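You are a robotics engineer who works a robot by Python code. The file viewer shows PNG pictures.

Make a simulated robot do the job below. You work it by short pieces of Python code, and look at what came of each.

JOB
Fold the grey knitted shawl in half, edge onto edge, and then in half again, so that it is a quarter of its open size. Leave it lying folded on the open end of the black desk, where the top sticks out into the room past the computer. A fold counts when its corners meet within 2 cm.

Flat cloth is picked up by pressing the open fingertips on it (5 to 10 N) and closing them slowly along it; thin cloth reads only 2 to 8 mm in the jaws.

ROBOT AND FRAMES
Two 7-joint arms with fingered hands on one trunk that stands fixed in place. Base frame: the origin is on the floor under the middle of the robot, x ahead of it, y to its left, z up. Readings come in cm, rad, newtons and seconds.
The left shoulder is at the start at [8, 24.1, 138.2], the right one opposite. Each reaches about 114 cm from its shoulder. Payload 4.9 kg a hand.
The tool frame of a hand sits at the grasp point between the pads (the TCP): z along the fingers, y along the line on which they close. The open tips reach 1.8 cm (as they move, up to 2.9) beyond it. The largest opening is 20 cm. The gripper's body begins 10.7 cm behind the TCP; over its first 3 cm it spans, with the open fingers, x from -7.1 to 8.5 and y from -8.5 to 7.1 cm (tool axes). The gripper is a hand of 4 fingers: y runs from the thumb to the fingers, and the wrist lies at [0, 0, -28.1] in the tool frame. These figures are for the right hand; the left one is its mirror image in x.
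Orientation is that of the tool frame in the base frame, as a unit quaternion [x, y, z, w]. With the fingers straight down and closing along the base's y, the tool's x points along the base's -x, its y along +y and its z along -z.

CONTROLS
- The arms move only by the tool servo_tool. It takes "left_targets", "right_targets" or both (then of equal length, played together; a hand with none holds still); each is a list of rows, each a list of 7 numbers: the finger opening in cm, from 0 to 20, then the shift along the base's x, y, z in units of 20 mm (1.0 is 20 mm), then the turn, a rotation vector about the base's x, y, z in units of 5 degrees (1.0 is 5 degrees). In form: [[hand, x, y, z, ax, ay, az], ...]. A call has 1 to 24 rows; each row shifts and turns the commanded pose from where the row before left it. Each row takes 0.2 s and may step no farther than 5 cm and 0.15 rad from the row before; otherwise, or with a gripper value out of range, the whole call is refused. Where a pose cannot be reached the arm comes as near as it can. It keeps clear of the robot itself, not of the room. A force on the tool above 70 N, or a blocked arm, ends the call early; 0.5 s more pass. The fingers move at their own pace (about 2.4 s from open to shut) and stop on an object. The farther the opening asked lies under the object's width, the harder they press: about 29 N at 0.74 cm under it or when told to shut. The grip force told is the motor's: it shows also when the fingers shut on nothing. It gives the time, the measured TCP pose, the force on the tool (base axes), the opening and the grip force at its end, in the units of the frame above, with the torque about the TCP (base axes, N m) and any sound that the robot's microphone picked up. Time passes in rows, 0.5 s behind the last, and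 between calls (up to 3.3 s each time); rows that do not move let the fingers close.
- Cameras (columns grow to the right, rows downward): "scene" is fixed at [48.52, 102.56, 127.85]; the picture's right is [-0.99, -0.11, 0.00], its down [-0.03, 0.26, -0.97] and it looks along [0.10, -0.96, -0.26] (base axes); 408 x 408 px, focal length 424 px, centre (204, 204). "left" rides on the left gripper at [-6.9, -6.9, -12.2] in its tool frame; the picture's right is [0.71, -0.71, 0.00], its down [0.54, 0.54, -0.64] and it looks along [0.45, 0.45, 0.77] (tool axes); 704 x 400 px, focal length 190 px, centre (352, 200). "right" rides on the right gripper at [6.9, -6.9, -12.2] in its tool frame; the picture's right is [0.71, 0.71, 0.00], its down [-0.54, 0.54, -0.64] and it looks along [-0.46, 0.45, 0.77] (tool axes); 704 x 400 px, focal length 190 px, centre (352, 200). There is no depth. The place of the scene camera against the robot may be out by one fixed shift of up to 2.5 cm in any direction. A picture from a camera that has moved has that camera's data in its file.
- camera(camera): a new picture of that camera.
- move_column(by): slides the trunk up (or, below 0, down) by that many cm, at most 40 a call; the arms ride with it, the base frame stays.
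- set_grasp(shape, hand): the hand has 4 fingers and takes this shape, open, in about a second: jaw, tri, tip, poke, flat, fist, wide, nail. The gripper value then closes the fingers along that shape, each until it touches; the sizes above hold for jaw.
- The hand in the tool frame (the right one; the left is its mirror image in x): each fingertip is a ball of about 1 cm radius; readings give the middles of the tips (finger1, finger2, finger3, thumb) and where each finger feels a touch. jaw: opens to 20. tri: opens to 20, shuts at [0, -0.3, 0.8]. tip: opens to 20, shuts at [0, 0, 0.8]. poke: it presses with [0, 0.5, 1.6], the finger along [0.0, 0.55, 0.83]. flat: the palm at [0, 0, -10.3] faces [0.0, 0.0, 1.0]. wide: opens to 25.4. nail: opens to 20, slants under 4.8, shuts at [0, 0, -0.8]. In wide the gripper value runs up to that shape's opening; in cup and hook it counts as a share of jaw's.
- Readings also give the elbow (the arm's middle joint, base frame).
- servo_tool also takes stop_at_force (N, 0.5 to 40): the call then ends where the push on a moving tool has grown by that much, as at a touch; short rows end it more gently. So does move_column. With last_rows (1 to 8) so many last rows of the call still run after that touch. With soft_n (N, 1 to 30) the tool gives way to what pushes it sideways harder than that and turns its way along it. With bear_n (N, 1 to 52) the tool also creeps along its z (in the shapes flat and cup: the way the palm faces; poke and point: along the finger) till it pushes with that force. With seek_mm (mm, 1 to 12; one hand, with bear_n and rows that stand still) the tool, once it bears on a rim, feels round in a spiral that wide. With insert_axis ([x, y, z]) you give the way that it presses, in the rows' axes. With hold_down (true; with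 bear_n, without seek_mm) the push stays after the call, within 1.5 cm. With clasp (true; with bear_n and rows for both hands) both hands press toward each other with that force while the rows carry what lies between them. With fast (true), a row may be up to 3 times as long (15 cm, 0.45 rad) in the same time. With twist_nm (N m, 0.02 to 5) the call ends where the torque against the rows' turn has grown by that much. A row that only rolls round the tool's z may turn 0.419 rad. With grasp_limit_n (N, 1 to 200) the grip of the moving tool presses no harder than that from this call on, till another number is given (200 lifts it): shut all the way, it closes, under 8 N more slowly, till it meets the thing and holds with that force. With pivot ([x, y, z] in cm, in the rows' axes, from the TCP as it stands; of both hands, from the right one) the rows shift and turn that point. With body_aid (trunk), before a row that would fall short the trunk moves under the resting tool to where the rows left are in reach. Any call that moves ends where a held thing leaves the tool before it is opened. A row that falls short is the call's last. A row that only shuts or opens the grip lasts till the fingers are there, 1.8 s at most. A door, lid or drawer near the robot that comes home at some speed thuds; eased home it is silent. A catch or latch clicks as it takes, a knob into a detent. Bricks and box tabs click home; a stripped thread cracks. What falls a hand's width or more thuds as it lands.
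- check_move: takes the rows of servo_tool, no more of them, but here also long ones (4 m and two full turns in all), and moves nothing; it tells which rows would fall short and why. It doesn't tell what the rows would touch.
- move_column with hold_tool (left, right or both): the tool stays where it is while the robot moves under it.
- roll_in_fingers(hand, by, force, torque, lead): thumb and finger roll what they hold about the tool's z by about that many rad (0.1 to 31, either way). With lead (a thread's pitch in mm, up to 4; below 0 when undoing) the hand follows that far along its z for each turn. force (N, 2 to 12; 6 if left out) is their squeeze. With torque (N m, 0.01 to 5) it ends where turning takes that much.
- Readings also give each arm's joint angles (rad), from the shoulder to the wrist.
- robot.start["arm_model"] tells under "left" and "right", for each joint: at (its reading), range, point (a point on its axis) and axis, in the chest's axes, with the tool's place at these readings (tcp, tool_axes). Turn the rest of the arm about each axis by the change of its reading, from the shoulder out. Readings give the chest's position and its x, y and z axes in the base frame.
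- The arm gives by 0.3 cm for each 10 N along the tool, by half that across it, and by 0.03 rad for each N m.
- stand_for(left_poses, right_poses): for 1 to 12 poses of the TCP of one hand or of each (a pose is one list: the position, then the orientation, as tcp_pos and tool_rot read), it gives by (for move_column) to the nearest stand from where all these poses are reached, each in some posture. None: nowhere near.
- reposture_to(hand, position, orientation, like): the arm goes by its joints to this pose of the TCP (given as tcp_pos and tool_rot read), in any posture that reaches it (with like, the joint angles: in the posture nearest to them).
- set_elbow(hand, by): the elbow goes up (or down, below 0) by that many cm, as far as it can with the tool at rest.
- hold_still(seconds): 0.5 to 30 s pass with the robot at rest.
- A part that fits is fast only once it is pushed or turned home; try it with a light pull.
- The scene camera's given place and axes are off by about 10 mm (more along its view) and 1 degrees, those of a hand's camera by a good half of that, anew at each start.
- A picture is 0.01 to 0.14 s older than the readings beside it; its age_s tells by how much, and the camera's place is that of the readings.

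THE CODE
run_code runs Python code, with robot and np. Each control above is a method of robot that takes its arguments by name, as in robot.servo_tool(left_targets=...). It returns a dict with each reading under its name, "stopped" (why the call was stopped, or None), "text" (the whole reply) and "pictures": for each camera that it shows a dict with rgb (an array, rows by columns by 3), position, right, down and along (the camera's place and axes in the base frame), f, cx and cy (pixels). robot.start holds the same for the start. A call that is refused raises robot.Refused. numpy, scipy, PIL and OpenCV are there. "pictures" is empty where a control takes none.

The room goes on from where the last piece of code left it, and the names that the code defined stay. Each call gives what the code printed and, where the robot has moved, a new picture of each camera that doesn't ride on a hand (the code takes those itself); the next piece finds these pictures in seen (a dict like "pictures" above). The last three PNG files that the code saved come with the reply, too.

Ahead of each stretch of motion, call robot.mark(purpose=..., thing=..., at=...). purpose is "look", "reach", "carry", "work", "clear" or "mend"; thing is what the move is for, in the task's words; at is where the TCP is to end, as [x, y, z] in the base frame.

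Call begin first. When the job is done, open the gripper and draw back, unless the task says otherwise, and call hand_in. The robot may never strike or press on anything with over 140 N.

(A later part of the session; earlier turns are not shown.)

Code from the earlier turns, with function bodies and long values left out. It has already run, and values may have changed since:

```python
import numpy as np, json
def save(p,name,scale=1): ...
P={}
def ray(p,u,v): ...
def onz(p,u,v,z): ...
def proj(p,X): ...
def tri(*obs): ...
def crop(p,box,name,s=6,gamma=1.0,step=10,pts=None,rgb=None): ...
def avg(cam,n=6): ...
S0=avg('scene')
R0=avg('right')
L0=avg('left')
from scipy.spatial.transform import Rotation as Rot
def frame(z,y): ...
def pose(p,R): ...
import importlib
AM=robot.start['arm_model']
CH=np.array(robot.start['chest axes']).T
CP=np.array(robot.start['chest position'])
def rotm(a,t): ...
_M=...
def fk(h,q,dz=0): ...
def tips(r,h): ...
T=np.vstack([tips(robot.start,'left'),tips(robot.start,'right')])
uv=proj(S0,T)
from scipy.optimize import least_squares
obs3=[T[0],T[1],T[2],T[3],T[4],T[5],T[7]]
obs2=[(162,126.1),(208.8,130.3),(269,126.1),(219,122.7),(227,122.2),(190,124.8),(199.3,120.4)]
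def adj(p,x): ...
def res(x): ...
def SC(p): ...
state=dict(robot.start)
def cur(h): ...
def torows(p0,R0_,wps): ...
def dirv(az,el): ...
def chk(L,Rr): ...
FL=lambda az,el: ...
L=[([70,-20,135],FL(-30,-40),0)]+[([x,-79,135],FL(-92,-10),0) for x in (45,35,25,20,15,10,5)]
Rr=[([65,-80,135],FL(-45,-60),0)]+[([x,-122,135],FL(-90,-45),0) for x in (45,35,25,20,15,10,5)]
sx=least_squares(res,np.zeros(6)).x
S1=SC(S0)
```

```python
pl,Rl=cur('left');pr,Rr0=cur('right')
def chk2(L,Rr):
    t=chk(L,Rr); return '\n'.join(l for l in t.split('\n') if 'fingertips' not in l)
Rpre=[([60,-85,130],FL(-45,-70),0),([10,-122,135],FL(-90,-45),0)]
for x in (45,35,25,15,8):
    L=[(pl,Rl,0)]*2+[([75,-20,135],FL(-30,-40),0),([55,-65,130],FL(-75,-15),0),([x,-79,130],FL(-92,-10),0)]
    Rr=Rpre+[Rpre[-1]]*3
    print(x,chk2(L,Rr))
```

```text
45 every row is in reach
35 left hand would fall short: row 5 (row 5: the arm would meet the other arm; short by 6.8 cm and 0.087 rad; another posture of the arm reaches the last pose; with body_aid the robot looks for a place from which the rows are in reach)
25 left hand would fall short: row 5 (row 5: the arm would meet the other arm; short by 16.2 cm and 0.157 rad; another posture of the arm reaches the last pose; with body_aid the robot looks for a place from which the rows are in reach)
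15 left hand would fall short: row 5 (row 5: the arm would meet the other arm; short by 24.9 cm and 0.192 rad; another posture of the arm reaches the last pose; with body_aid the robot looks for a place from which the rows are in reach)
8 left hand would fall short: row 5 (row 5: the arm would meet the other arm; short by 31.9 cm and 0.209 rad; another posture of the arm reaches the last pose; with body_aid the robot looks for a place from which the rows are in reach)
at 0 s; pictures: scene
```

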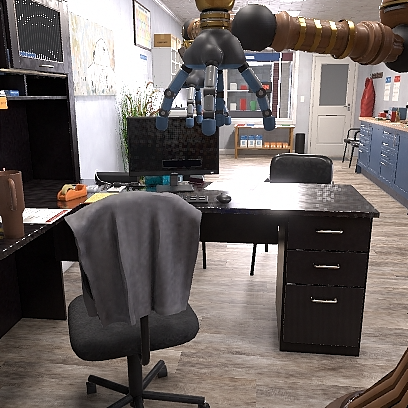

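```python
def ik(h,p,R,q0,dz=0,sw=None,it=60):
    q=np.array(q0,float);rg=_M[h]['rg']
    for k in range(it):
        t,Rt,pts,axs=fk(h,q,dz)
        e=np.r_[(np.array(p)-t),30*Rot.from_matrix(R@Rt.T).as_rotvec()]
        J=np.vstack([np.cross(axs,t-pts).T,30*axs.T])
        if sw is not None:
            J=np.vstack([J,np.eye(7)[2]*20]);e=np.r_[e,20*(sw-q[2])]
        if np.linalg.norm(e)<0.02:break
        dq=J.T@np.linalg.solve(J@J.T+2*np.eye(len(e)),e)
        dq*=min(1,0.3/np.abs(dq).max())
        q=np.clip(q+dq,rg[:,0]+0.03,rg[:,1]-0.03)
    return q,float(np.linalg.norm(e))
def ikall(h,p,R,dz=0,sw=None,n=12,seed=0):
    rng=np.random.default_rng(seed);rg=_M[h]['rg'];out=[]
    for i in range(n):
        q0=rng.uniform(rg[:,0],rg[:,1])*0.7+0.3*rg.mean(1)
        if sw is not None:q0[2]=sw
        q,e=ik(h,p,R,q0,dz,sw)
        if e<0.1 and not any(np.abs(q-o).max()<0.1 for o in out):out.append(q)
    return out
def caps(h,q,dz=0):
    t,R,pts,axs=fk(h,q,dz);z=R[:,2]
    cam=t+R@np.array([6.9 if h=='right' else -6.9,-6.9,-12.2])
    return [('sh',pts[0],pts[1],7.5),('up',pts[1],pts[3],6),('fo',pts[3],pts[5],5),('wr',pts[5],t-15*z,5),('palm',t-13*z,t-11*z,8),('fing',t-8*z,t-2*z,4.5),('cam',cam,cam-z,2.5)]
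def segd(a,b,c,d):
    u=b-a;v=d-c;w=a-c;A=u@u;B=u@v;C=v@v;D=u@w;E=v@w;den=A*C-B*B
    s=np.clip((B*E-C*D)/den,0,1) if den>1e-9 else 0
    t=np.clip((B*s+E)/C,0,1);s=np.clip((B*t-D)/A,0,1)
    return np.linalg.norm(w+s*u-t*v)
def clear(ql,qr,dz=0):
    return min((round(segd(a,b,c,d)-r1-r2,1),n1,n2) for n1,a,b,r1 in caps('left',ql,dz) for n2,c,d,r2 in caps('right',qr,dz))
def handR(h,z,camdir):
    # tool frame with fingers along z and the hand camera standing out toward camdir
    z=np.array(z,float);z/=np.linalg.norm(z);c=np.array(camdir,float);c-=z*(c@z);c/=np.linalg.norm(c);s=np.cross(z,c)
    if h=='right': x=(c+s)/2**.5; y=(-c+s)/2**.5
    else: x=(-c+s)/2**.5; y=(-c-s)/2**.5
    R=np.stack([x,y,z],1); assert np.linalg.det(R)>0.99; return R
# desk level, trunk lowest
for x,z,dz in [(5,79,-40),(15,79,-40),(28,105,-40),(50,119,-40),(5,160,5),(5,160,20),(50,119,0)]:
    print('---',x,z,dz)
    az=-90+np.degrees(np.arctan2(x-8,103))
    RL=handR('left',dirv(az-8,-10),[0,0,1]);RR=handR('right',dirv(az,-50 if x<30 else -38),[0,0,1])
    Ls=[q for sw in (-0.8,-1.2,-1.6,-2.0) for q in ikall('left',[x,-79,z],RL,dz,sw,5)[:1]]
    Rs=[q for sw in (-2.5,-2.0,-1.5,2.5) for q in ikall('right',[x,-119.5,z],RR,dz,sw,6)[:1]]
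    for qr in Rs:
        print('R',qr.round(2),fk('right',qr,dz)[2][3].round(0),[(round(ql[2],1),clear(ql,qr,dz)) for ql in Ls])
```

```text
--- 5 79 -40
R [ 1.29  2.04  2.5   1.11  1.09  0.49 -1.45] [ 17. -64. 115.] [(np.float64(-0.8), (np.float64(8.7), 'fo', 'sh'))]
--- 15 79 -40
R [ 1.8   2.04 -2.5   1.1  -1.09  0.5  -0.12] [  1. -65. 115.] [(np.float64(-0.8), (np.float64(10.8), 'fo', 'sh'))]
R [ 1.19  2.04  2.5   1.1   1.07  0.49 -1.43] [ 21. -63. 115.] [(np.float64(-0.8), (np.float64(10.8), 'fo', 'sh'))]
--- 28 105 -40
R [ 1.65  2.06 -2.    0.62 -1.17  1.07 -0.45] [  9. -65. 117.] [(np.float64(-0.8), (np.float64(7.2), 'fo', 'up')), (np.float64(-1.2), (np.float64(7.2), 'fo', 'up')), (np.float64(-1.6), (np.float64(7.2), 'fo', 'up')), (np.float64(-2.0), (np.float64(7.2), 'fo', 'up'))]
R [ 1.68  1.91 -1.5   0.62 -1.67  1.23 -0.42] [  8. -66. 113.] [(np.float64(-0.8), (np.float64(6.5), 'palm', 'fo')), (np.float64(-1.2), (np.float64(6.5), 'palm', 'fo')), (np.float64(-1.6), (np.float64(6.5), 'palm', 'fo')), (np.float64(-2.0), (np.float64(6.5), 'palm', 'fo'))]
--- 50 119 -40
--- 5 160 5
R [ 1.66  2.11 -2.5   0.19 -0.63  1.25 -0.73] [  7. -64. 163.] [(np.float64(-0.8), (np.float64(-11.7), 'palm', 'up')), (np.float64(-1.2), (np.float64(-11.7), 'palm', 'up')), (np.float64(-1.6), (np.float64(-11.7), 'palm', 'up')), (np.float64(-2.0), (np.float64(-11.7), 'palm', 'up'))]
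R [ 1.7   2.07 -2.    0.19 -1.12  1.29 -0.69] [  7. -64. 163.] [(np.float64(-0.8), (np.float64(-11.7), 'palm', 'up')), (np.float64(-1.2), (np.float64(-11.7), 'palm', 'up')), (np.float64(-1.6), (np.float64(-11.7), 'palm', 'up')), (np.float64(-2.0), (np.float64(-11.7), 'palm', 'up'))]
R [ 1.71  2.03 -1.5   0.19 -1.62  1.34 -0.68] [  7. -64. 163.] [(np.float64(-0.8), (np.float64(-11.7), 'palm', 'up')), (np.float64(-1.2), (np.float64(-11.7), 'palm', 'up')), (np.float64(-1.6), (np.float64(-11.7), 'palm', 'up')), (np.float64(-2.0), (np.float64(-11.7), 'palm', 'up'))]
R [ 1.54  2.11  2.5   0.19 -2.51 -1.25  2.29] [  7. -64. 163.] [(np.float64(-0.8), (np.float64(-11.7), 'palm', 'up')), (np.float64(-1.2), (np.float64(-11.7), 'palm', 'up')), (np.float64(-1.6), (np.float64(-11.7), 'palm', 'up')), (np.float64(-2.0), (np.float64(-11.7), 'palm', 'up'))]
--- 5 160 20
--- 50 119 0
R [ 1.38  1.87 -2.5   0.82 -1.3   0.39  0.  ] [ 19. -66. 148.] [(np.float64(-0.8), (np.float64(13.9), 'up', 'sh')), (np.float64(-1.2), (np.float64(14.4), 'up', 'sh')), (np.float64(-2.0), (np.float64(13.1), 'up', 'sh'))]
R [ 1.5   1.72 -2.    0.82 -1.78  0.6   0.02] [ 15. -68. 143.] [(np.float64(-0.8), (np.float64(13.9), 'up', 'sh')), (np.float64(-1.2), (np.float64(14.4), 'up', 'sh')), (np.float64(-2.0), (np.float64(13.1), 'up', 'sh'))]
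R [ 1.54  1.52 -1.5   0.82 -2.17  0.8  -0.12] [ 13. -69. 136.] [(np.float64(-0.8), (np.float64(13.9), 'up', 'sh')), (np.float64(-1.2), (np.float64(14.4), 'up', 'sh')), (np.float64(-2.0), (np.float64(13.1), 'up', 'sh'))]
R [ 0.92  1.87  2.5   0.82  1.18  0.35 -1.42] [ 33. -60. 148.] [(np.float64(-0.8), (np.float64(10.7), 'cam', 'fo')), (np.float64(-1.2), (np.float64(10.7), 'cam', 'fo')), (np.float64(-2.0), (np.float64(10.7), 'cam', 'fo'))]
at 0 s; pictures: none, as the robot has not moved
```

```python
import re
def short(t,h='left'):
    for l in t.split('\n'):
        if l.startswith(h+' hand would'):
            m=re.search(r'row (\d+): (.*?); short by ([\d.]+) cm and ([\d.]+)',l);return int(m[1]),m[2],float(m[3]),float(m[4])
    return None
qr0=np.array(state['right_joint angles']);ql0=np.array(state['left_joint angles'])
def follow(h,q,p0,R0_,wps,dz=0):
    out=[]
    for p,R,g in wps:
        p=np.array(p,float);rv=Rot.from_matrix(R@R0_.T).as_rotvec();n=int(max(np.linalg.norm(p-p0)/3,np.linalg.norm(rv)/0.1))+1
        for i in range(1,n+1):
            q,e=ik(h,p0+(p-p0)*i/n,Rot.from_rotvec(rv*i/n).as_matrix()@R0_,q,dz,it=10)
        out.append((q,e));p0,R0_=p,R
    return out
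def probe(pre,a,b,R,n=16,g=0):
    a=np.array(a,float);b=np.array(b,float)
    W=pre+[(a+(b-a)*i/n,R,g) for i in range(n+1)]
    s=short(chk(W,None))
    if s is None: print('free');return
    k=s[0]-1
    p=W[k][0]-(b-a)/np.linalg.norm(b-a)*s[2]
    q=follow('left',ql0,pl,Rl,W[:k]+[(p,R,0)])[-1]
    print(k-len(pre),s[1:],p.round(1),clear(q[0],qr0),round(q[1],2),q[0].round(2))
Rh=handR('left',dirv(-80,0),[0,0,1])
print(Rot.from_matrix(Rh@Rl.T).magnitude())
for R in (FL(-80,0),Rot.from_rotvec(dirv(-80,0)*0.785).as_matrix()@FL(-80,0)):
  pre=[([57,10,105],FL(-40,-45),0),([52,-10,100],FL(-70,-10),0)]
  probe(pre,[45,-22,100],[45,-22,132],R)   # palm rises under the right elbow
  probe(pre,[35,-28,100],[35,-28,132],R)
  probe(pre+[([45,-60,100],R,0)],[35,-75,115],[3,-75,115],R)
  probe(pre+[([45,-60,100],R,0)],[40,-70,105],[8,-70,105],R)
```

```text
1.6616542319254897
14 ('the arm would meet the other arm', 1.7, 0.0) [ 45.  -22.  126.3] (np.float64(-1.1), 'cam', 'up') 0.0 [ 0.7   0.98 -1.65  2.4  -2.63  0.44 -1.03]
13 ('the arm would meet the other arm', 1.2, 0.0) [ 35.  -28.  124.8] (np.float64(-0.6), 'cam', 'up') 0.0 [ 0.56  0.48 -1.6   2.49 -2.69  0.79 -1.4 ]
7 ("the arm would meet the robot's body", 0.9, 0.0) [ 21.9 -75.  115. ] (np.float64(14.4), 'fo', 'sh') 0.66 [-1.81  0.77  0.67  1.2  -2.83  0.34 -2.29]
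12 ('joint 1, 5 at its end (1 is at the shoulder)', 1.1, 0.017) [ 17.1 -70.  105. ] (np.float64(21.9), 'fo', 'sh') 5.2 [-1.84  0.57  0.63  1.27 -2.83  0.2  -2.18]
15 ('the arm would meet the other arm', 1.7, 0.0) [ 45.  -22.  128.3] (np.float64(-1.2), 'palm', 'up') 0.0 [ 0.68  1.01 -1.6   2.42 -2.61  0.47 -1.79]
15 ('the arm would meet the other arm', 2.1, 0.0) [ 35.  -28.  127.9] (np.float64(-1.6), 'palm', 'up') 0.0 [ 0.43  0.51 -1.45  2.51 -2.69  0.87 -2.13]
7 ('joint 5, 7 at its end (1 is at the shoulder)', 1.0, 0.017) [ 22. -75. 115.] (np.float64(14.6), 'fo', 'sh') 2.42 [-1.77  0.75  0.6   1.2  -2.83  0.33 -2.97]
12 ('joint 1, 5 at its end (1 is at the shoulder)', 1.1, 0.017) [ 17.1 -70.  105. ] (np.float64(21.9), 'fo', 'sh') 5.19 [-1.84  0.57  0.63  1.27 -2.83  0.2  -2.96]
at 0 s; pictures: scene
```

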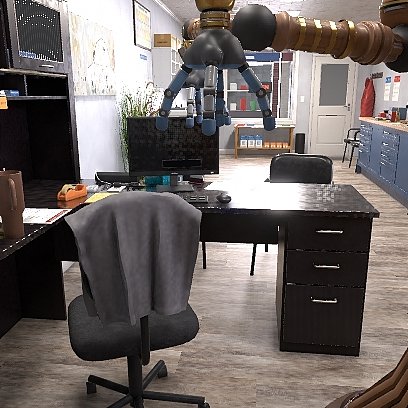

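```python
qr=follow('right',qr0,pr,Rr0,Rpre)[-1];print(qr[0].round(2),qr[1],fk('right',qr[0])[2][3].round(1))
for x in (45,41.8,41.2,39.9):
    ql=follow('left',ql0,pl,Rl,[([75,-20,135],FL(-30,-40),0),([55,-65,130],FL(-75,-15),0),([x,-79,130],FL(-92,-10),0)])[-1]
    print(x,ql[0].round(2),round(ql[1],2),clear(ql[0],qr[0]))
# how close may the left arm come to the trunk? several ways to the far low pose (trunk as it is, desk level = 119 here)
for pre in ([([70,0,112],FL(-20,-40),0),([65,-45,112],FL(-55,-10),0),([48,-76,116],FL(-72,-10),0)],):
  for az in (-85,-95,-105,-115):
    W=pre+[([x,-79,119],FL(az-(45-x)*0.0 if x<30 else -80,-10),0) for x in (40,30,24,20,16,12,8,4,0)]
    s=short(chk(W,None));F=follow('left',ql0,pl,Rl,W)
    k=(s[0]-1) if s else -1
    print(az,s,W[k][0],F[k][0].round(2),round(F[k][1],2),fk('left',F[k][0])[2][[3,5]].round(0).tolist(),clear(F[k][0],qr0))
```

```text
[1.07 1.75 1.46 0.97 1.87 1.08 1.02] 0.0020720693034745694 [ 25.4 -64.5 146.5]
45 [-0.91  1.75 -2.4   0.6  -2.04 -0.29 -0.35] 0.01 (np.float64(6.7), 'cam', 'up')
41.8 [-0.85  1.74 -2.17  0.74 -2.06 -0.16 -0.54] 0.01 (np.float64(4.1), 'cam', 'up')
41.2 [-0.84  1.73 -2.13  0.76 -2.08 -0.14 -0.57] 0.01 (np.float64(3.6), 'cam', 'up')
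39.9 [-0.82  1.7  -2.02  0.8  -2.11 -0.08 -0.62] 0.01 (np.float64(2.7), 'cam', 'up')
-85 (2, 'joint 5 at its end (1 is at the shoulder)', 28.7, 0.506) [65, -45, 112] [-0.05  0.89 -1.32  1.65 -2.83  0.7  -0.64] 13.61 [[43.0, 18.0, 111.0], [48.0, -22.0, 118.0]] (np.float64(4.4), 'palm', 'fing')
-95 (2, 'joint 5 at its end (1 is at the shoulder)', 28.7, 0.506) [65, -45, 112] [-0.05  0.89 -1.32  1.65 -2.83  0.7  -0.64] 13.61 [[43.0, 18.0, 111.0], [48.0, -22.0, 118.0]] (np.float64(4.4), 'palm', 'fing')
-105 (2, 'joint 5 at its end (1 is at the shoulder)', 28.7, 0.506) [65, -45, 112] [-0.05  0.89 -1.32  1.65 -2.83  0.7  -0.64] 13.61 [[43.0, 18.0, 111.0], [48.0, -22.0, 118.0]] (np.float64(4.4), 'palm', 'fing')
-115 (2, 'joint 5 at its end (1 is at the shoulder)', 28.7, 0.506) [65, -45, 112] [-0.05  0.89 -1.32  1.65 -2.83  0.7  -0.64] 13.61 [[43.0, 18.0, 111.0], [48.0, -22.0, 118.0]] (np.float64(4.4), 'palm', 'fing')
at 0 s; pictures: scene
```

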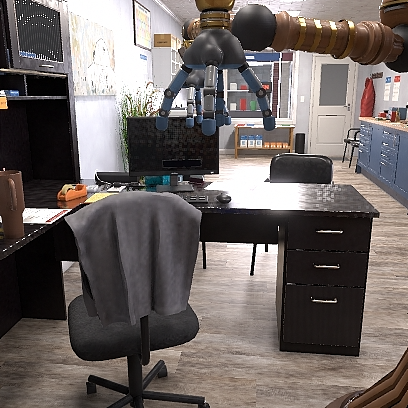

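```python
def step_ik(h,p,R,q,dz,it=6):
    rg=_M[h]['rg'];q=q.copy()
    for k in range(it):
        t,Rt,pts,axs=fk(h,q,dz)
        M=R@Rt.T;w=0.5*np.array([M[2,1]-M[1,2],M[0,2]-M[2,0],M[1,0]-M[0,1]])
        e=np.r_[p-t,30*w]
        if e@e<0.003:break
        J=np.vstack([np.cross(axs,t-pts).T,30*axs.T])
        dq=J.T@np.linalg.solve(J@J.T+1*np.eye(6),e);dq*=min(1,0.25/np.abs(dq).max())
        q=np.clip(q+dq,rg[:,0]+0.03,rg[:,1]-0.03)
    return q,float(np.linalg.norm(e))
def margin(h,q):
    rg=_M[h]['rg'];m=np.minimum(q-rg[:,0],rg[:,1]-q);return round(float(m.min()),2),int(m.argmin())+1
def emu(h,q,plan,dz0,res=4.):
    # plan: list of (pos,R,dz); returns per-waypoint list of sub-steps
    p0,R0_=fk(h,q,dz0)[:2];out=[]
    for p,R,dz,n in plan:
        p=np.array(p,float);rv=Rot.from_matrix(R@R0_.T).as_rotvec();seg=[]
        for i in range(1,n+1):
            d=dz0+(dz-dz0)*i/n
            q,e=step_ik(h,p0+(p-p0)*i/n,Rot.from_rotvec(rv*i/n).as_matrix()@R0_,q,d);seg.append((q,e,d))
        out.append(seg);p0,R0_,dz0=p,R,dz
    return out
def emu2(ql,qr,plan,dz0,show=True):
    # plan rows: name,pl,Rl,pr,Rr,dz
    ns=[];a=fk('left',ql,dz0)[:2];b=fk('right',qr,dz0)[:2];d0=dz0
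    for nm,p1,R1,p2,R2,dz in plan:
        n=max(np.linalg.norm(np.array(p1)-a[0]-[0,0,dz-d0])/4,np.linalg.norm(np.array(p2)-b[0]-[0,0,dz-d0])/4,Rot.from_matrix(R1@a[1].T).magnitude()/0.12,Rot.from_matrix(R2@b[1].T).magnitude()/0.12)
        ns.append(int(n)+1);a=(np.array(p1),R1);b=(np.array(p2),R2);d0=dz
    A=emu('left',np.array(ql),[(r[1],r[2],r[5],n) for r,n in zip(plan,ns)],dz0)
    B=emu('right',np.array(qr),[(r[3],r[4],r[5],n) for r,n in zip(plan,ns)],dz0)
    if show:
      for r,sa,sb in zip(plan,A,B):
        c=min(clear(x[0],y[0],x[2]) for x,y in zip(sa,sb))
        print('%-7s'%r[0],'L',sa[-1][0].round(1),'e%.1f'%max(x[1] for x in sa),min(margin('left',x[0]) for x in sa),fk('left',sa[-1][0],r[5])[2][3].round(0),'| R',sb[-1][0].round(1),'e%.1f'%max(x[1] for x in sb),min(margin('right',x[0]) for x in sb),fk('right',sb[-1][0],r[5])[2][3].round(0),float(c[0]),c[1:])
    return A,B
np.set_printoptions(linewidth=250,suppress=True)
UP=[0,0,1]
HL=lambda az,el,c=UP:handR('left',dirv(az,el),c)
HR=lambda az,el,c=UP:handR('right',dirv(az,el),c)
def RD(lam,rho):
    # right hand on the far corner: lean outward lam, roll rho (fingers toward +x), camera on the far side
    v=np.array([np.sin(np.radians(rho)),0,-np.cos(np.radians(rho))]);u=np.array([0,1.,0]);l=np.radians(lam)
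    return handR('right',v*np.cos(l)-u*np.sin(l),-u*np.cos(l)-v*np.sin(l))
Rw=HR(25,-20,[0,0,-1]);pw=[50,-50,78]
plan=[('preD',[58,-21,62],HL(5,0,[0,-1,0]),pw,Rw,-30),
('D',[72,-18,62],HL(5,0,[0,-1,0]),pw,Rw,-30),
('up1',[62,-5,85],HL(0,-35,[0,-1,0]),pw,Rw,-30),
('up2',[58,-3,115],HL(0,-70,[0,-1,0]),pw,Rw,-30),
('preC',[58,-3,115],HL(0,-70,[0,-1,0]),[55,-10,77],HR(12,-20,[0,0,-1]),-30),
('C',[58,-3,115],HL(0,-70,[0,-1,0]),[72,-4,74],HR(12,-20,[0,0,-1]),-30),
('col',[58,-3,155],HL(0,-70,[0,-1,0]),[72,-4,114],HR(12,-20,[0,0,-1]),10),
('sw1',[66,-12,160],handR('left',[0.3,-0.65,-0.7],[0,-0.7,0.7]),[76,-40,134],handR('right',[0.9,-0.3,-0.35],[0,-0.7,-0.7]),10),
('sw2',[68,-30,160],HL(-60,-15),[78,-69,155],RD(30,65),10),
('col',[68,-30,182],HL(-60,-15),[78,-69,177],RD(30,65),32),
('go',[50,-65,166],HL(-78,-12),[52,-104,166],RD(35,45),32),
('go2',[26,-79,163],HL(-95,-10),[26,-119,163],RD(40,35),32),
('start',[4,-79,160],HL(-112,-5),[4,-119,160],RD(42,30),32),
('mid',[28,-79,138],HL(-92,-10),[28,-119,138],RD(42,35),32),
('hold',[28,-79,138],HL(-92,-10),[28,-119,138],RD(42,35),-2),
('end1',[51,-78,119],HL(-72,-8),[51,-118,119],RD(50,45),-2),
('hold',[51,-78,119],HL(-72,-8),[51,-118,119],RD(50,45),-20),
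('arc1',[33,-79,112],HL(-88,-8),[33,-119,112],RD(45,40),-20),
('arc2',[16,-79,99],HL(-102,-8),[16,-119,99],RD(42,35),-20),
('col',[16,-79,79],HL(-102,-8),[16,-119,79],RD(42,35),-40),
('place',[8,-79,79],HL(-106,-8),[8,-119,79],RD(42,30),-40)]
cands=[q for sw in (-2.0,-1.4,-0.8,0,0.8,1.6) for q in ikall('right',pw,Rw,-30,sw,8)]
for q in cands:
    B=emu('right',q,[(r[3],r[4],r[5],8) for r in plan],-30)
    print(q.round(2),fk('right',q,-30)[2][3].round(0),[round(max(x[1] for x in s)) for s in B],B[-1][-1][0].round(1))
```

```text
[ 1.12  0.07  0.    2.21 -1.85  1.78  1.47] [ 11. -31.  64.] [0, 0, 0, 0, 7, 5, 4, 46, 89, 91, 98, 106, 106, 104, 107, 109, 113, 96, 8, 0, 1] [ 1.8  1.  -0.3  1.1  0.7 -1.3  2.6]
[ 1.12  0.07 -0.    2.21  1.29 -1.78 -1.67] [ 11. -31.  64.] [0, 0, 0, 0, 7, 1, 0, 28, 72, 71, 91, 104, 109, 108, 11, 3, 0, 3, 25, 24, 32] [ 1.8  1.1 -0.8  1.3  1.  -1.3 -3. ]
[ 0.35  0.1   0.8   2.21  1.25 -1.85 -1.69] [ 14. -29.  64.] [0, 0, 0, 0, 8, 1, 0, 0, 0, 0, 1, 8, 31, 28, 15, 3, 0, 3, 25, 24, 32] [ 1.8  1.1 -0.8  1.3  1.  -1.3 -3. ]
[ 0.35  0.1   0.8   2.21 -1.89  1.85  1.45] [ 14. -29.  64.] [0, 0, 0, 0, 15, 13, 7, 46, 89, 91, 98, 106, 106, 104, 107, 109, 113, 96, 8, 0, 1] [ 1.8  1.  -0.3  1.1  0.7 -1.3  2.6]
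[-0.73 -0.46  1.6   2.21 -1.65  1.32  1.55] [ -4. -40.  68.] [0, 0, 0, 0, 17, 17, 17, 17, 7, 0, 0, 5, 6, 0, 0, 1, 0, 0, 0, 0, 0] [ 1.8  1.  -0.3  1.1 -2.5  1.3 -0.5]
[-0.73 -0.46  1.6   2.21  1.49 -1.32 -1.59] [ -4. -40.  68.] [0, 0, 0, 0, 8, 1, 0, 0, 0, 0, 2, 8, 31, 28, 15, 3, 0, 3, 25, 24, 32] [ 1.8  1.1 -0.8  1.3  1.  -1.3 -3. ]
at 0 s; pictures: none, as the robot has not moved
```

```python
DN=[0,0,-1]
Rw=HR(15,-25,DN);pw=np.array([72,-52,95.])
def mkplan(pw,Rw):
  return [('preD',[58,-21,62],HL(5,0,[0,-1,0]),pw,Rw,-24),
('D',[72,-18,62],HL(5,0,[0,-1,0]),pw,Rw,-24),
('up1',[64,-6,85],HL(0,-30,[0,-1,0]),pw,Rw,-24),
('up2',[70,-15,114],HL(-5,-60,[0,-1,0]),pw,Rw,-24),
('col',[70,-15,152],HL(-5,-60,[0,-1,0]),pw+[0,0,38],Rw,14),
('preC',[70,-15,152],HL(-5,-60,[0,-1,0]),[64,-20,116],HR(12,-22,DN),14),
('C',[70,-15,152],HL(-5,-60,[0,-1,0]),[80,-16,111],HR(12,-22,DN),14),
('sw1',[70,-22,162],handR('left',[0.4,-0.65,-0.6],[0,-0.7,0.7]),[82,-48,135],handR('right',[0.9,-0.3,-0.35],[0,-0.7,-0.7]),14),
('sw2',[68,-35,165],HL(-60,-15),[78,-74,160],RD(30,65),14),
('col',[68,-35,183],HL(-60,-15),[78,-74,178],RD(30,65),32),
('go',[50,-65,166],HL(-78,-12),[52,-104,166],RD(35,45),32),
('go2',[26,-79,163],HL(-95,-10),[26,-119,163],RD(40,35),32),
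('start',[4,-79,160],HL(-112,-5),[4,-119,160],RD(42,30),32),
('mid',[28,-79,138],HL(-92,-10),[28,-119,138],RD(42,35),32),
('hold',[28,-79,138],HL(-92,-10),[28,-119,138],RD(42,35),-2),
('end1',[51,-78,119],HL(-72,-8),[51,-118,119],RD(50,45),-2),
('hold',[51,-78,119],HL(-72,-8),[51,-118,119],RD(50,45),-20),
('arc1',[33,-79,112],HL(-88,-8),[33,-119,112],RD(45,40),-20),
('arc2',[16,-79,99],HL(-102,-8),[16,-119,99],RD(42,35),-20),
('col',[16,-79,79],HL(-102,-8),[16,-119,79],RD(42,35),-40),
('place',[8,-79,79],HL(-106,-8),[8,-119,79],RD(42,30),-40)]
plan=mkplan(pw,Rw)
cands=[q for sw in (-2.3,-1.8,-1.3,-0.8,0,1.5) for q in ikall('right',pw,Rw,-24,sw,8)]
for q in cands:
    B=emu('right',q,[(r[3],r[4],r[5],8) for r in plan],-24)
    print(q.round(2),fk('right',q,-24)[2][3].round(0),[round(max(x[1] for x in s)) for s in B],B[-1][-1][0].round(1))
candl=[q for sw in (-2.3,-1.8,-1.3,-0.8,0) for q in ikall('left',plan[0][1],plan[0][2],-24,sw,8)]
for q in candl:
    B=emu('left',q,[(r[1],r[2],r[5],8) for r in plan],-24)
    print(q.round(2),fk('left',q,-24)[2][3].round(0),[round(max(x[1] for x in s)) for s in B],B[-1][-1][0].round(1))
```

```text
[ 1.65  1.66 -1.8   2.02 -2.03  0.22  2.82] [  8. -69. 117.] [0, 0, 0, 0, 0, 13, 12, 57, 94, 95, 98, 80, 4, 0, 0, 1, 0, 0, 0, 0, 0] [ 1.5  1.1  0.5  1.1  0.2 -1.5  2.3]
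[ 1.65  1.65 -1.8   2.02  1.11 -0.21 -0.31] [  8. -69. 117.] [0, 0, 0, 0, 0, 0, 0, 0, 0, 0, 1, 28, 51, 28, 15, 3, 0, 3, 25, 24, 32] [ 1.8  1.1 -0.8  1.3  1.  -1.3 -3. ]
[ 1.64  0.99 -1.3   2.02 -1.95  0.89  2.27] [  9. -62.  90.] [0, 0, 0, 0, 0, 13, 12, 57, 94, 95, 98, 80, 4, 0, 0, 1, 0, 0, 0, 0, 0] [ 1.5  1.1  0.5  1.1  0.2 -1.5  2.3]
[ 1.64  0.99 -1.3   2.02  1.19 -0.89 -0.87] [  9. -62.  90.] [0, 0, 0, 0, 0, 2, 0, 0, 0, 0, 0, 10, 31, 28, 15, 3, 0, 3, 25, 24, 32] [ 1.8  1.1 -0.8  1.3  1.  -1.3 -3. ]
[ 1.35  0.63 -0.8   2.02 -2.1   1.29  2.06] [ 17. -51.  80.] [0, 0, 0, 0, 0, 0, 2, 57, 94, 95, 98, 80, 4, 0, 0, 1, 0, 0, 0, 0, 0] [ 1.5  1.1  0.5  1.1  0.2 -1.5  2.3]
[ 1.35  0.63 -0.8   2.02  1.04 -1.29 -1.08] [ 17. -51.  80.] [0, 0, 0, 0, 0, 0, 1, 44, 77, 76, 91, 104, 109, 108, 11, 3, 0, 3, 25, 24, 32] [ 1.8  1.1 -0.8  1.3  1.  -1.3 -3. ]
[ 0.72  0.48  0.    2.02 -2.29  1.61  1.83] [ 26. -40.  76.] [0, 0, 0, 0, 0, 0, 5, 10, 7, 0, 0, 1, 5, 0, 0, 1, 0, 0, 0, 0, 0] [ 1.8  1.  -0.3  1.1 -2.5  1.3 -0.5]
[ 0.72  0.48 -0.    2.02  0.85 -1.61 -1.31] [ 26. -40.  76.] [0, 0, 0, 0, 0, 0, 0, 0, 0, 0, 0, 8, 31, 28, 15, 3, 0, 3, 25, 24, 32] [ 1.8  1.1 -0.8  1.3  1.  -1.3 -3. ]
[ 1.36 -0.24 -2.3   1.28  1.32  1.07 -0.64] [ 8. 11. 71.] [0, 0, 0, 17, 17, 17, 17, 26, 25, 20, 23, 31, 38, 38, 38, 30, 31, 30, 35, 36, 36] [ 1.1 -1.1 -1.6  1.3  2.8  1.1 -2.3]
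[ 1.1  -0.4  -1.8   1.28  1.03  0.9  -0.55] [ 3.  6. 73.] [0, 0, 23, 17, 17, 17, 17, 26, 25, 15, 10, 0, 0, 0, 11, 8, 19, 16, 0, 0, 0] [ 1.4 -0.9 -2.5  1.1  0.5 -0.8  1.4]
[ 1.11 -0.75 -1.3   1.28  0.23  0.67 -0.12] [-2. -4. 81.] [0, 0, 9, 17, 17, 17, 17, 26, 25, 15, 10, 0, 0, 0, 11, 8, 19, 16, 0, 0, 0] [ 1.4 -0.9 -2.5  1.1  0.5 -0.8  1.4]
[-0.24  0.38 -1.3   1.28  1.93  1.54 -0.61] [24. 16. 73.] [0, 0, 0, 11, 4, 0, 0, 0, 0, 0, 2, 1, 6, 4, 3, 3, 2, 0, 0, 0, 0] [-1.8  1.7  2.4  1.1  2.8  0.9 -3. ]
[-0.52  0.23 -0.8   1.28  1.71  1.37 -0.66] [18. 15. 71.] [0, 0, 0, 10, 4, 0, 0, 0, 0, 0, 2, 1, 6, 4, 3, 3, 2, 0, 0, 0, 0] [-1.8  1.7  2.4  1.1  2.8  0.9 -3. ]
[-1.14  0.18  0.    1.28  1.53  1.23 -0.66] [13. 13. 71.] [0, 0, 0, 3, 1, 0, 0, 0, 0, 0, 2, 1, 6, 4, 3, 3, 2, 0, 0, 0, 0] [-1.8  1.7  2.4  1.1  2.8  0.9 -3. ]
[-1.14  0.18 -0.    1.28 -1.61 -1.23  2.48] [13. 13. 71.] [0, 0, 0, 3, 1, 0, 0, 0, 0, 0, 0, 0, 9, 4, 0, 0, 0, 0, 0, 0, 2] [-1.8  1.   0.9  1.1  0.4 -0.8  1.2]
at 0 s; pictures: none, as the robot has not moved
```

```python
pL,RL_=[8,-79,79],HL(-106,-8);pR,RR_=[8,-119,79],RD(42,30)
Ls=[q for sw in (-2.0,-1.6,-1.2,-0.8) for q in ikall('left',pL,RL_,-40,sw,14) if q[1]>0]
Rs=[q for sw in (-2.5,-2.2,2.2,2.5) for q in ikall('right',pR,RR_,-40,sw,14) if q[1]>0]
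for q in Ls:
    B=emu('left',q,[(r[1],r[2],r[5],8) for r in plan[::-1]],-40)
    print('L',q.round(2),fk('left',q,-40)[2][3].round(0),[round(max(x[1] for x in s)) for s in B],B[-1][-1][0].round(1))
for q in Rs:
    B=emu('right',q,[(r[3],r[4],r[5],8) for r in plan[::-1]],-40)
    print('R',q.round(2),fk('right',q,-40)[2][3].round(0),[round(max(x[1] for x in s)) for s in B],B[-1][-1][0].round(1),[clear(l,q,-40)[0] for l in Ls[:1]])
for lam,rho in [(42,0),(42,15),(42,30),(35,0),(50,15),(50,30)]:
    print(lam,rho,[(q.round(1).tolist(),float(clear(Ls[0],q,-40)[0])) for sw in (-2.5,2.5) for q in ikall('right',pR,RD(lam,rho),-40,sw,14) if q[1]>0])
```

```text
L [-1.    1.58 -2.    1.07  2.45  0.28  1.74] [ 29. -16.  97.] [0, 0, 0, 0, 9, 8, 0, 0, 0, 0, 0, 28, 27, 30, 3, 0, 0, 0, 1, 1, 0] [-0.3  0.9 -2.   1.3 -0.4 -2.   2.9]
L [-1.    1.58 -2.    1.07 -0.69 -0.28 -1.4 ] [ 29. -16.  97.] [0, 0, 0, 0, 0, 0, 0, 0, 0, 0, 0, 11, 6, 23, 27, 26, 26, 26, 25, 1, 0] [-0.6  1.2 -2.5  1.3  0.4 -2.  -2.9]
L [-0.95  1.36 -1.6   1.07 -0.08 -0.18 -2.42] [ 30. -14.  89.] [0, 0, 0, 0, 0, 0, 0, 0, 0, 0, 0, 5, 2, 23, 27, 26, 26, 26, 25, 1, 0] [-0.6  1.2 -2.5  1.3  0.4 -2.  -2.9]
L [-0.99  1.15 -1.2   1.07 -2.51  0.25 -0.38] [ 28. -13.  81.] [0, 0, 0, 0, 0, 2, 0, 0, 0, 0, 0, 0, 0, 0, 0, 0, 0, 0, 0, 1, 0] [-0.6  1.2 -2.5  1.3 -2.8  2.   0.3]
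L [-0.99  1.15 -1.2   1.07  0.62 -0.25  2.76] [ 28. -13.  81.] [0, 0, 0, 0, 0, 0, 0, 0, 0, 0, 0, 0, 0, 0, 0, 0, 0, 0, 0, 1, 0] [-0.3  0.9 -2.   1.3 -0.4 -2.   2.9]
L [-1.1   0.99 -0.8   1.07 -2.37  0.39 -0.89] [ 23. -12.  76.] [0, 0, 0, 0, 0, 0, 0, 0, 0, 0, 0, 0, 0, 0, 1, 0, 0, 0, 2, 2, 0] [-0.6  1.2 -2.5  1.3 -2.8  2.   0.3]
L [-1.1   0.99 -0.8   1.07  0.77 -0.39  2.25] [ 23. -12.  76.] [0, 0, 0, 0, 0, 0, 0, 0, 0, 0, 0, 0, 0, 0, 1, 0, 0, 0, 0, 0, 0] [-0.3  0.9 -2.   1.3 -0.4 -2.   2.9]
R [ 1.27  1.9   2.2   1.14  1.94  0.99 -1.67] [ 17. -66. 110.] [0, 0, 0, 0, 0, 0, 0, 0, 0, 0, 2, 3, 0, 4, 9, 8, 3, 0, 0, 0, 0] [-0.   2.   2.1  2.   2.3  1.6 -0. ] [np.float64(5.4)]
R [ 1.27  1.9   2.2   1.14 -1.2  -0.99  1.47] [ 17. -66. 110.] [0, 0, 0, 0, 0, 0, 0, 0, 0, 0, 2, 3, 0, 0, 2, 2, 2, 3, 3, 3, 3] [ 0.1  2.1  2.3  2.  -1.  -1.4  3. ] [np.float64(5.4)]
R [ 1.39  2.01  2.5   1.14 -1.42 -0.83  1.41] [ 13. -66. 114.] [0, 0, 0, 2, 2, 0, 3, 0, 0, 0, 3, 3, 0, 0, 2, 2, 2, 3, 3, 3, 3] [ 0.1  2.1  2.3  2.  -1.  -1.4  3. ] [np.float64(5.5)]
42 0 [([1.2, 2.1, 2.5, 1.2, 1.2, 0.4, -1.6], 5.5), ([1.2, 2.1, 2.5, 1.2, -1.9, -0.4, 1.6], 5.5)]
42 15 [([1.3, 2.0, 2.5, 1.2, 1.5, 0.6, -1.7], 5.5), ([1.3, 2.0, 2.5, 1.2, -1.6, -0.6, 1.4], 5.5)]
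42 30 [([1.4, 2.0, 2.5, 1.1, -1.4, -0.8, 1.4], 5.5)]
35 0 [([1.3, 2.0, 2.5, 1.0, 0.9, 0.6, -1.3], 5.5), ([1.3, 2.0, 2.5, 1.0, -2.2, -0.6, 1.9], 5.5)]
50 15 [([1.3, 2.1, 2.5, 1.3, -1.2, -0.6, 1.1], 5.5)]
50 30 [([1.3, 2.0, 2.5, 1.3, -1.1, -0.8, 1.2], 5.5)]
at 0 s; pictures: none, as the robot has not moved
```

```python
print('seat',[onz(R0,*uv,48).round(0).tolist() for uv in [(290,60),(376,100),(374,120),(345,177),(272,160)]], tri((S1,198,326),(R0,368,92)),tri((S1,69,310),(R0,274,160)))
def LD(az,el,rho):
    return HL(az,el,[-np.sin(np.radians(rho)),0,np.cos(np.radians(rho))])
def mkplan():
  pw=np.array([28,-92,108.]);Rw=RD(10,10)
  return [('preD',[58,-19,62],HL(0,-5,DN),pw,Rw,-36),
('D',[72,-18,62],HL(0,-5,DN),pw,Rw,-36),
('up1',[68,-8,85],HL(-5,-30,[-1,0,-1]),pw,Rw,-36),
('up2',[76,-22,112],HL(-20,-55,[-1,0,-1]),pw,Rw,-36),
('col',[76,-22,152],HL(-20,-55,[-1,0,-1]),pw+[0,0,40],Rw,4),
('via',[76,-22,152],HL(-20,-55,[-1,0,-1]),[70,-55,118],HR(-10,-50,[-1,0,-1]),4),
('preC',[76,-22,152],HL(-20,-55,[-1,0,-1]),[74,-26,116],HR(10,-30,DN),4),
('C',[76,-22,152],HL(-20,-55,[-1,0,-1]),[86,-22,111],HR(10,-30,DN),4),
('sw1',[70,-26,158],handR('left',[0.4,-0.65,-0.6],[-1,0,0]),[84,-52,132],handR('right',[0.85,-0.3,-0.45],[0,-0.7,-0.7]),4),
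('sw2',[66,-38,150],LD(-60,-20,60),[76,-77,145],RD(30,55),4),
('col',[66,-38,180],LD(-60,-20,60),[76,-77,175],RD(30,55),34),
('go',[50,-65,166],LD(-76,-18,45),[52,-104,166],RD(35,45),34),
('go2',[26,-79,163],LD(-92,-15,45),[26,-119,163],RD(40,35),34),
('start',[4,-79,160],LD(-108,-10,45),[4,-119,160],RD(42,30),34),
('mid',[28,-79,138],LD(-90,-20,45),[28,-119,138],RD(42,35),34),
('hold',[28,-79,138],LD(-90,-20,45),[28,-119,138],RD(42,35),-2),
('end1',[51,-78,119],LD(-70,-15,45),[51,-118,119],RD(50,45),-2),
('hold',[51,-78,119],LD(-70,-15,45),[51,-118,119],RD(50,45),-20),
('arc1',[33,-79,112],LD(-85,-15,45),[33,-119,112],RD(48,40),-20),
('arc2',[16,-79,99],LD(-100,-15,45),[16,-119,99],RD(42,35),-20),
('col',[16,-79,79],LD(-100,-15,45),[16,-119,79],RD(42,35),-40),
('place',[8,-79,79],LD(-105,-15,45),[8,-119,79],RD(42,30),-40)]
plan=mkplan()
qrw=follow('right',qr0,pr,Rr0,[([58,-75,132],Rot.from_rotvec([0,0,-0.6]).as_matrix()@Rr0,0),(plan[0][3]+[0,0,36],plan[0][4],0)]);print([(q.round(2),round(e,1)) for q,e in qrw])
qrw=qrw[-1][0]
candl=[q for sw in (-1.8,-1.3,-0.8) for q in ikall('left',plan[0][1],plan[0][2],-36,sw,12) if q[1]>0]
for q in candl:
    B=emu('left',q,[(r[1],r[2],r[5],8) for r in plan],-36)
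    print(q.round(2),fk('left',q,-36)[2][3].round(0),[round(max(x[1] for x in s)) for s in B],B[-1][-1][0].round(1))
_=emu2(candl[0],qrw,plan,-36)
```

```text
seat [[81.0, -61.0, 48.0], [68.0, -30.0, 48.0], [74.0, -25.0, 48.0], [103.0, -14.0, 48.0], [120.0, -45.0, 48.0]] (array([ 68.4, -33.8,  44.8]), [0.46, 0.46]) (array([122.7, -44.5,  42.5]), [0.7, 0.7])
[(array([0.18, 1.81, 1.4 , 1.24, 1.39, 1.81, 0.71]), 0.0), (array([ 0.61,  2.09,  1.46,  1.33,  1.32,  1.69, -1.18]), 0.0)]
[ 0.05  0.73 -1.8   1.76  2.37  1.81 -2.32] [37. 22. 68.] [0, 0, 7, 20, 20, 20, 20, 20, 19, 10, 0, 1, 1, 40, 34, 4, 0, 0, 0, 13, 13, 27] [-1.8  1.5  1.7  1.2  2.8  1.  -3. ]
[ 0.06  0.73 -1.8   1.76 -0.77 -1.81  0.82] [37. 22. 68.] [0, 0, 0, 1, 0, 0, 0, 0, 0, 0, 0, 0, 0, 0, 0, 0, 0, 0, 0, 0, 0, 0] [-1.3  0.9 -0.5  1.1  0.6 -0.6  1.4]
[ 0.03  0.22 -1.3   1.76  1.93  1.34 -2.62] [19. 21. 59.] [0, 0, 7, 20, 20, 20, 20, 20, 19, 10, 0, 1, 1, 40, 34, 4, 0, 0, 0, 13, 13, 27] [-1.8  1.5  1.7  1.2  2.8  1.  -3. ]
[ 0.03  0.22 -1.3   1.76 -1.21 -1.34  0.52] [19. 21. 59.] [0, 0, 0, 5, 2, 0, 0, 0, 0, 0, 0, 0, 0, 0, 0, 0, 0, 0, 0, 0, 0, 0] [-1.3  0.9 -0.4  1.1  0.6 -0.7  1.3]
[-0.36  0.11 -0.8   1.76 -1.3  -1.22  0.48] [14. 19. 58.] [0, 0, 0, 6, 5, 4, 1, 0, 0, 0, 0, 0, 0, 10, 2, 0, 0, 0, 0, 0, 0, 1] [-1.8  1.   0.8  1.1  0.2 -0.9  0.7]
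[-0.36  0.11 -0.8   1.76  1.84  1.22 -2.67] [14. 19. 58.] [0, 0, 7, 20, 20, 20, 20, 20, 19, 10, 0, 1, 1, 40, 34, 4, 0, 0, 0, 13, 13, 27] [-1.8  1.5  1.7  1.2  2.8  1.  -3. ]
preD    L [ 0.1  0.7 -1.8  1.8  2.4  1.8 -2.3] e0.0 (0.2, 6) [37. 22. 68.] | R [ 0.6  2.1  1.5  1.3  1.3  1.7 -1.2] e0.0 (0.07, 2) [ 37. -50. 125.] 31.4 ('fo', 'sh')
D       L [ 0.1  0.8 -1.7  1.6  2.5  1.6 -2.3] e0.0 (0.26, 6) [41. 23. 71.] | R [ 0.6  2.1  1.5  1.3  1.3  1.7 -1.2] e0.0 (0.07, 2) [ 37. -50. 125.] 33.2 ('sh', 'sh')
up1     L [ 0.1  0.7 -1.   2.2  2.8  1.9 -3. ] e7.0 (0.03, 5) [40. 24. 70.] | R [ 0.6  2.1  1.5  1.3  1.3  1.7 -1.2] e0.0 (0.07, 2) [ 37. -50. 125.] 27.4 ('fo', 'sh')
up2     L [-0.6  1.4 -0.1  1.4  2.8  2.  -3. ] e20.3 (0.03, 5) [45. -0. 98.] | R [ 0.6  2.1  1.5  1.3  1.3  1.7 -1.2] e0.0 (0.07, 2) [ 37. -50. 125.] 26.8 ('fo', 'up')
col     L [-0.6  1.4 -0.1  1.4  2.8  2.  -3. ] e20.0 (0.03, 5) [ 45.  -0. 138.] | R [ 0.6  2.1  1.5  1.3  1.3  1.7 -1.2] e0.0 (0.07, 2) [ 37. -50. 165.] 26.9 ('up', 'sh')
via     L [-0.6  1.4 -0.1  1.4  2.8  2.  -3. ] e20.0 (0.03, 5) [ 45.  -0. 138.] | R [-0.3  1.9  1.9  2.   2.2  1.2  0.5] e0.0 (0.09, 2) [ 50. -13. 155.] -4.5 ('fo', 'up')
preC    L [-0.6  1.4 -0.1  1.4  2.8  2.  -3. ] e20.0 (0.03, 5) [ 45.  -0. 138.] | R [-0.8  1.9  2.1  2.3  2.8  1.3  0.2] e0.0 (0.1, 5) [ 42.   3. 154.] -7.0 ('fo', 'up')
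C       L [-0.6  1.4 -0.1  1.4  2.8  2.  -3. ] e20.0 (0.03, 5) [ 45.  -0. 138.] | R [-0.7  1.8  2.2  1.9  2.8  1.1  0.3] e0.0 (0.06, 5) [ 44.   2. 149.] -9.4 ('fo', 'fo')
sw1     L [-0.9  1.4  0.4  1.6  2.8  2.  -3. ] e19.5 (0.03, 5) [ 38.  -9. 139.] | R [-0.5  1.8  1.7  1.9  2.5  1.  -0. ] e0.0 (0.1, 5) [ 48.  -5. 151.] -10.0 ('fo', 'fo')
sw2     L [-1.4  1.4  0.9  1.7  2.8  1.6 -2.8] e9.9 (0.03, 5) [ 20. -19. 135.] | R [-0.1  1.7  1.3  1.7  2.3  1.2 -0.6] e0.0 (0.39, 5) [ 52. -23. 148.] -10.7 ('fo', 'up')
col     L [-1.4  1.4  0.9  1.7  2.8  1.6 -2.8] e0.1 (0.03, 5) [ 19. -19. 165.] | R [-0.1  1.7  1.3  1.7  2.3  1.2 -0.6] e0.0 (0.47, 2) [ 52. -23. 178.] -4.8 ('fo', 'up')
go      L [-1.7  1.4  1.3  1.3  2.8  1.1 -2.7] e0.9 (0.03, 5) [  7. -20. 167.] | R [ 0.5  1.6  1.4  1.4  2.4  1.3 -0.9] e0.0 (0.46, 5) [ 46. -48. 175.] -10.7 ('wr', 'up')
go2     L [-1.8  1.5  1.5  1.1  2.8  0.9 -2.9] e0.8 (0.03, 5) [  0. -20. 170.] | R [ 1.   1.6  1.4  1.1  2.4  1.3 -1.1] e0.0 (0.44, 5) [ 30. -63. 174.] -9.7 ('fo', 'sh')
start   L [-1.8  1.5  1.7  1.4  2.8  1.1 -3. ] e39.3 (0.03, 5) [  0. -20. 170.] | R [ 1.2  1.6  1.4  1.1  2.5  1.4 -1.3] e0.0 (0.39, 5) [ 19. -68. 173.] -9.3 ('fo', 'sh')
mid     L [-1.7  1.3  1.6  0.8  2.8  0.6 -3. ] e34.9 (0.03, 5) [  6. -19. 159.] | R [ 0.9  1.3  1.6  1.1  2.7  1.1 -1.3] e0.0 (0.2, 5) [ 30. -62. 161.] -7.9 ('fo', 'sh')
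hold    L [-1.8  1.7  1.5  1.   2.5  0.9 -2.7] e4.5 (0.03, 5) [  3. -20. 142.] | R [ 1.   1.7  1.4  1.   2.3  1.3 -1. ] e0.0 (0.23, 5) [ 30. -63. 144.] -10.9 ('fo', 'sh')
end1    L [-1.5  1.5  1.6  0.6  2.8  0.4 -2.8] e0.0 (0.08, 5) [ 17. -20. 131.] | R [ 0.7  1.5  1.5  1.   2.6  0.8 -0.9] e0.0 (0.29, 5) [ 40. -55. 132.] -12.3 ('fo', 'sh')
hold    L [-1.5  1.7  1.6  0.7  2.4  0.5 -2.5] e0.0 (0.16, 5) [ 17. -20. 123.] | R [ 0.7  1.7  1.4  1.   2.3  0.9 -0.7] e0.0 (0.34, 5) [ 39. -56. 124.] -8.3 ('wr', 'up')
arc1    L [-1.8  1.6  1.6  1.   2.7  0.8 -2.9] e0.0 (0.1, 7) [  4. -21. 120.] | R [ 0.8  1.6  1.5  1.2  2.5  1.2 -1.1] e0.0 (0.4, 5) [ 35. -60. 121.] -12.1 ('fo', 'sh')
arc2    L [-1.8  1.4  1.7  1.1  2.8  0.9 -3. ] e12.8 (0.03, 5) [  0. -20. 112.] | R [ 1.1  1.5  1.5  1.2  2.5  1.3 -1.3] e0.0 (0.33, 5) [ 26. -65. 115.] -10.4 ('fo', 'sh')
col     L [-1.8  1.4  1.7  1.1  2.8  0.9 -3. ] e12.8 (0.03, 5) [  0. -20.  92.] | R [ 1.1  1.5  1.5  1.2  2.5  1.3 -1.3] e0.0 (0.33, 5) [ 26. -65.  95.] -4.8 ('fo', 'sh')
place   L [-1.8  1.5  1.7  1.2  2.8  1.  -3. ] e26.6 (0.03, 5) [  0. -20.  93.] | R [ 1.2  1.5  1.5  1.1  2.5  1.4 -1.4] e0.0 (0.34, 5) [ 22. -67.  95.] -5.5 ('fo', 'sh')
at 0 s; pictures: none, as the robot has not moved
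```

```python
_=emu2(candl[1],qrw,plan,-36)
def elbow_to(h,q,dz,by):
    p,R,pts,_=fk(h,q,dz);z0=pts[3][2];rg=_M[h]['rg'];q=q.copy()
    for k in range(200):
        t,Rt,pts,axs=fk(h,q,dz)
        if (pts[3][2]-z0)*np.sign(by)>=abs(by):break
        J=np.vstack([np.cross(axs,t-pts).T,30*axs.T]);n=np.linalg.svd(J)[2][-1]
        g=np.cross(axs[:3],pts[3]-pts[:3])[:,2]@n[:3]
        q2=q+0.03*n*np.sign(g*by)
        if (q2<rg[:,0]+0.08).any() or (q2>rg[:,1]-0.08).any() or abs(g)<0.3:break
        q,_=step_ik(h,p,R,q2,dz)
    return q
```

```text
preD    L [ 0.1  0.7 -1.8  1.8 -0.8 -1.8  0.8] e0.0 (0.2, 6) [37. 22. 68.] | R [ 0.6  2.1  1.5  1.3  1.3  1.7 -1.2] e0.0 (0.07, 2) [ 37. -50. 125.] 31.4 ('fo', 'sh')
D       L [ 0.1  0.8 -1.7  1.6 -0.7 -1.6  0.9] e0.0 (0.26, 6) [41. 23. 71.] | R [ 0.6  2.1  1.5  1.3  1.3  1.7 -1.2] e0.0 (0.07, 2) [ 37. -50. 125.] 33.2 ('sh', 'sh')
up1     L [ 0.3  1.  -1.3  2.2  0.1 -1.9  0.4] e0.0 (0.11, 6) [46. 30. 79.] | R [ 0.6  2.1  1.5  1.3  1.3  1.7 -1.2] e0.0 (0.07, 2) [ 37. -50. 125.] 27.4 ('fo', 'sh')
up2     L [-0.2  1.6 -0.7  1.3  0.7 -2.   0.2] e0.6 (0.03, 6) [ 51.  12. 106.] | R [ 0.6  2.1  1.5  1.3  1.3  1.7 -1.2] e0.0 (0.07, 2) [ 37. -50. 125.] 27.1 ('fo', 'up')
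col     L [-0.2  1.6 -0.7  1.3  0.7 -2.   0.2] e0.0 (0.05, 6) [ 51.  12. 146.] | R [ 0.6  2.1  1.5  1.3  1.3  1.7 -1.2] e0.0 (0.07, 2) [ 37. -50. 165.] 29.8 ('palm', 'up')
via     L [-0.2  1.6 -0.7  1.3  0.7 -2.   0.2] e0.0 (0.05, 6) [ 51.  12. 146.] | R [-0.3  1.9  1.9  2.   2.2  1.2  0.5] e0.0 (0.09, 2) [ 50. -13. 155.] 2.1 ('cam', 'up')
preC    L [-0.2  1.6 -0.7  1.3  0.7 -2.   0.2] e0.0 (0.05, 6) [ 51.  12. 146.] | R [-0.8  1.9  2.1  2.3  2.8  1.3  0.2] e0.0 (0.1, 5) [ 42.   3. 154.] -0.8 ('fo', 'up')
C       L [-0.2  1.6 -0.7  1.3  0.7 -2.   0.2] e0.0 (0.05, 6) [ 51.  12. 146.] | R [-0.7  1.8  2.2  1.9  2.8  1.1  0.3] e0.0 (0.06, 5) [ 44.   2. 149.] -0.8 ('fo', 'up')
sw1     L [-0.3  1.4 -0.4  1.5  0.8 -1.8  0.6] e0.0 (0.05, 6) [ 51.  11. 139.] | R [-0.5  1.8  1.7  1.9  2.5  1.  -0. ] e0.0 (0.1, 5) [ 48.  -5. 151.] -0.8 ('fo', 'up')
sw2     L [-0.5  1.1 -0.3  1.7  0.5 -1.5  1.3] e0.0 (0.22, 6) [ 43.   4. 124.] | R [-0.1  1.7  1.3  1.7  2.3  1.2 -0.6] e0.0 (0.39, 5) [ 52. -23. 148.] -4.6 ('palm', 'fo')
col     L [-0.5  1.1 -0.3  1.7  0.5 -1.5  1.3] e0.0 (0.53, 6) [ 43.   4. 154.] | R [-0.1  1.7  1.3  1.7  2.3  1.2 -0.6] e0.0 (0.47, 2) [ 52. -23. 178.] -4.6 ('palm', 'fo')
go      L [-0.9  1.  -0.3  1.3  0.4 -1.   1.5] e0.0 (0.56, 6) [ 33.  -7. 151.] | R [ 0.5  1.6  1.4  1.4  2.4  1.3 -0.9] e0.0 (0.46, 5) [ 46. -48. 175.] -10.8 ('wr', 'up')
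go2     L [-1.1  1.1 -0.4  1.1  0.5 -0.8  1.5] e0.0 (0.73, 1) [ 24. -14. 154.] | R [ 1.   1.6  1.4  1.1  2.4  1.3 -1.1] e0.0 (0.44, 5) [ 30. -63. 174.] -7.6 ('wr', 'up')
start   L [-1.3  1.  -0.4  1.1  0.7 -0.6  1.4] e0.0 (0.58, 1) [ 17. -14. 150.] | R [ 1.2  1.6  1.4  1.1  2.5  1.4 -1.3] e0.0 (0.39, 5) [ 19. -68. 173.] -6.5 ('fo', 'up')
mid     L [-1.2  0.9 -0.4  0.8  0.6 -0.4  1.3] e0.0 (0.6, 1) [ 22. -12. 149.] | R [ 0.9  1.3  1.6  1.1  2.7  1.1 -1.3] e0.0 (0.2, 5) [ 30. -62. 161.] -2.2 ('fo', 'up')
hold    L [-1.2  1.3 -0.4  1.   0.5 -1.   1.5] e0.0 (0.72, 1) [ 24. -17. 127.] | R [ 1.   1.7  1.4  1.   2.3  1.3 -1. ] e0.0 (0.23, 5) [ 30. -63. 144.] -10.7 ('wr', 'up')
end1    L [-1.1  1.2 -0.3  0.6  0.2 -0.5  1.6] e0.0 (0.6, 4) [ 28. -14. 122.] | R [ 0.7  1.5  1.5  1.   2.6  0.8 -0.9] e0.0 (0.29, 5) [ 40. -55. 132.] -10.8 ('wr', 'up')
hold    L [-1.1  1.4 -0.3  0.6  0.3 -0.7  1.6] e0.0 (0.61, 4) [ 29. -15. 113.] | R [ 0.7  1.7  1.4  1.   2.3  0.9 -0.7] e0.0 (0.34, 5) [ 39. -56. 124.] -8.3 ('wr', 'up')
arc1    L [-1.1  1.1 -0.4  1.   0.4 -0.8  1.5] e0.0 (0.73, 4) [ 25. -14. 103.] | R [ 0.8  1.6  1.5  1.2  2.5  1.2 -1.1] e0.0 (0.4, 5) [ 35. -60. 121.] -10.6 ('wr', 'up')
arc2    L [-1.2  0.9 -0.4  1.1  0.6 -0.6  1.4] e0.0 (0.67, 1) [ 20. -12.  95.] | R [ 1.1  1.5  1.5  1.2  2.5  1.3 -1.3] e0.0 (0.33, 5) [ 26. -65. 115.] -8.3 ('fo', 'up')
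col     L [-1.2  0.9 -0.4  1.1  0.6 -0.6  1.4] e0.0 (0.67, 1) [ 20. -12.  75.] | R [ 1.1  1.5  1.5  1.2  2.5  1.3 -1.3] e0.0 (0.33, 5) [ 26. -65.  95.] -1.0 ('fo', 'up')
place   L [-1.3  0.9 -0.5  1.1  0.6 -0.6  1.4] e0.0 (0.61, 1) [ 18. -13.  75.] | R [ 1.2  1.5  1.5  1.1  2.5  1.4 -1.4] e0.0 (0.34, 5) [ 22. -67.  95.] -1.0 ('fo', 'up')
at 0 s; pictures: none, as the robot has not moved
```

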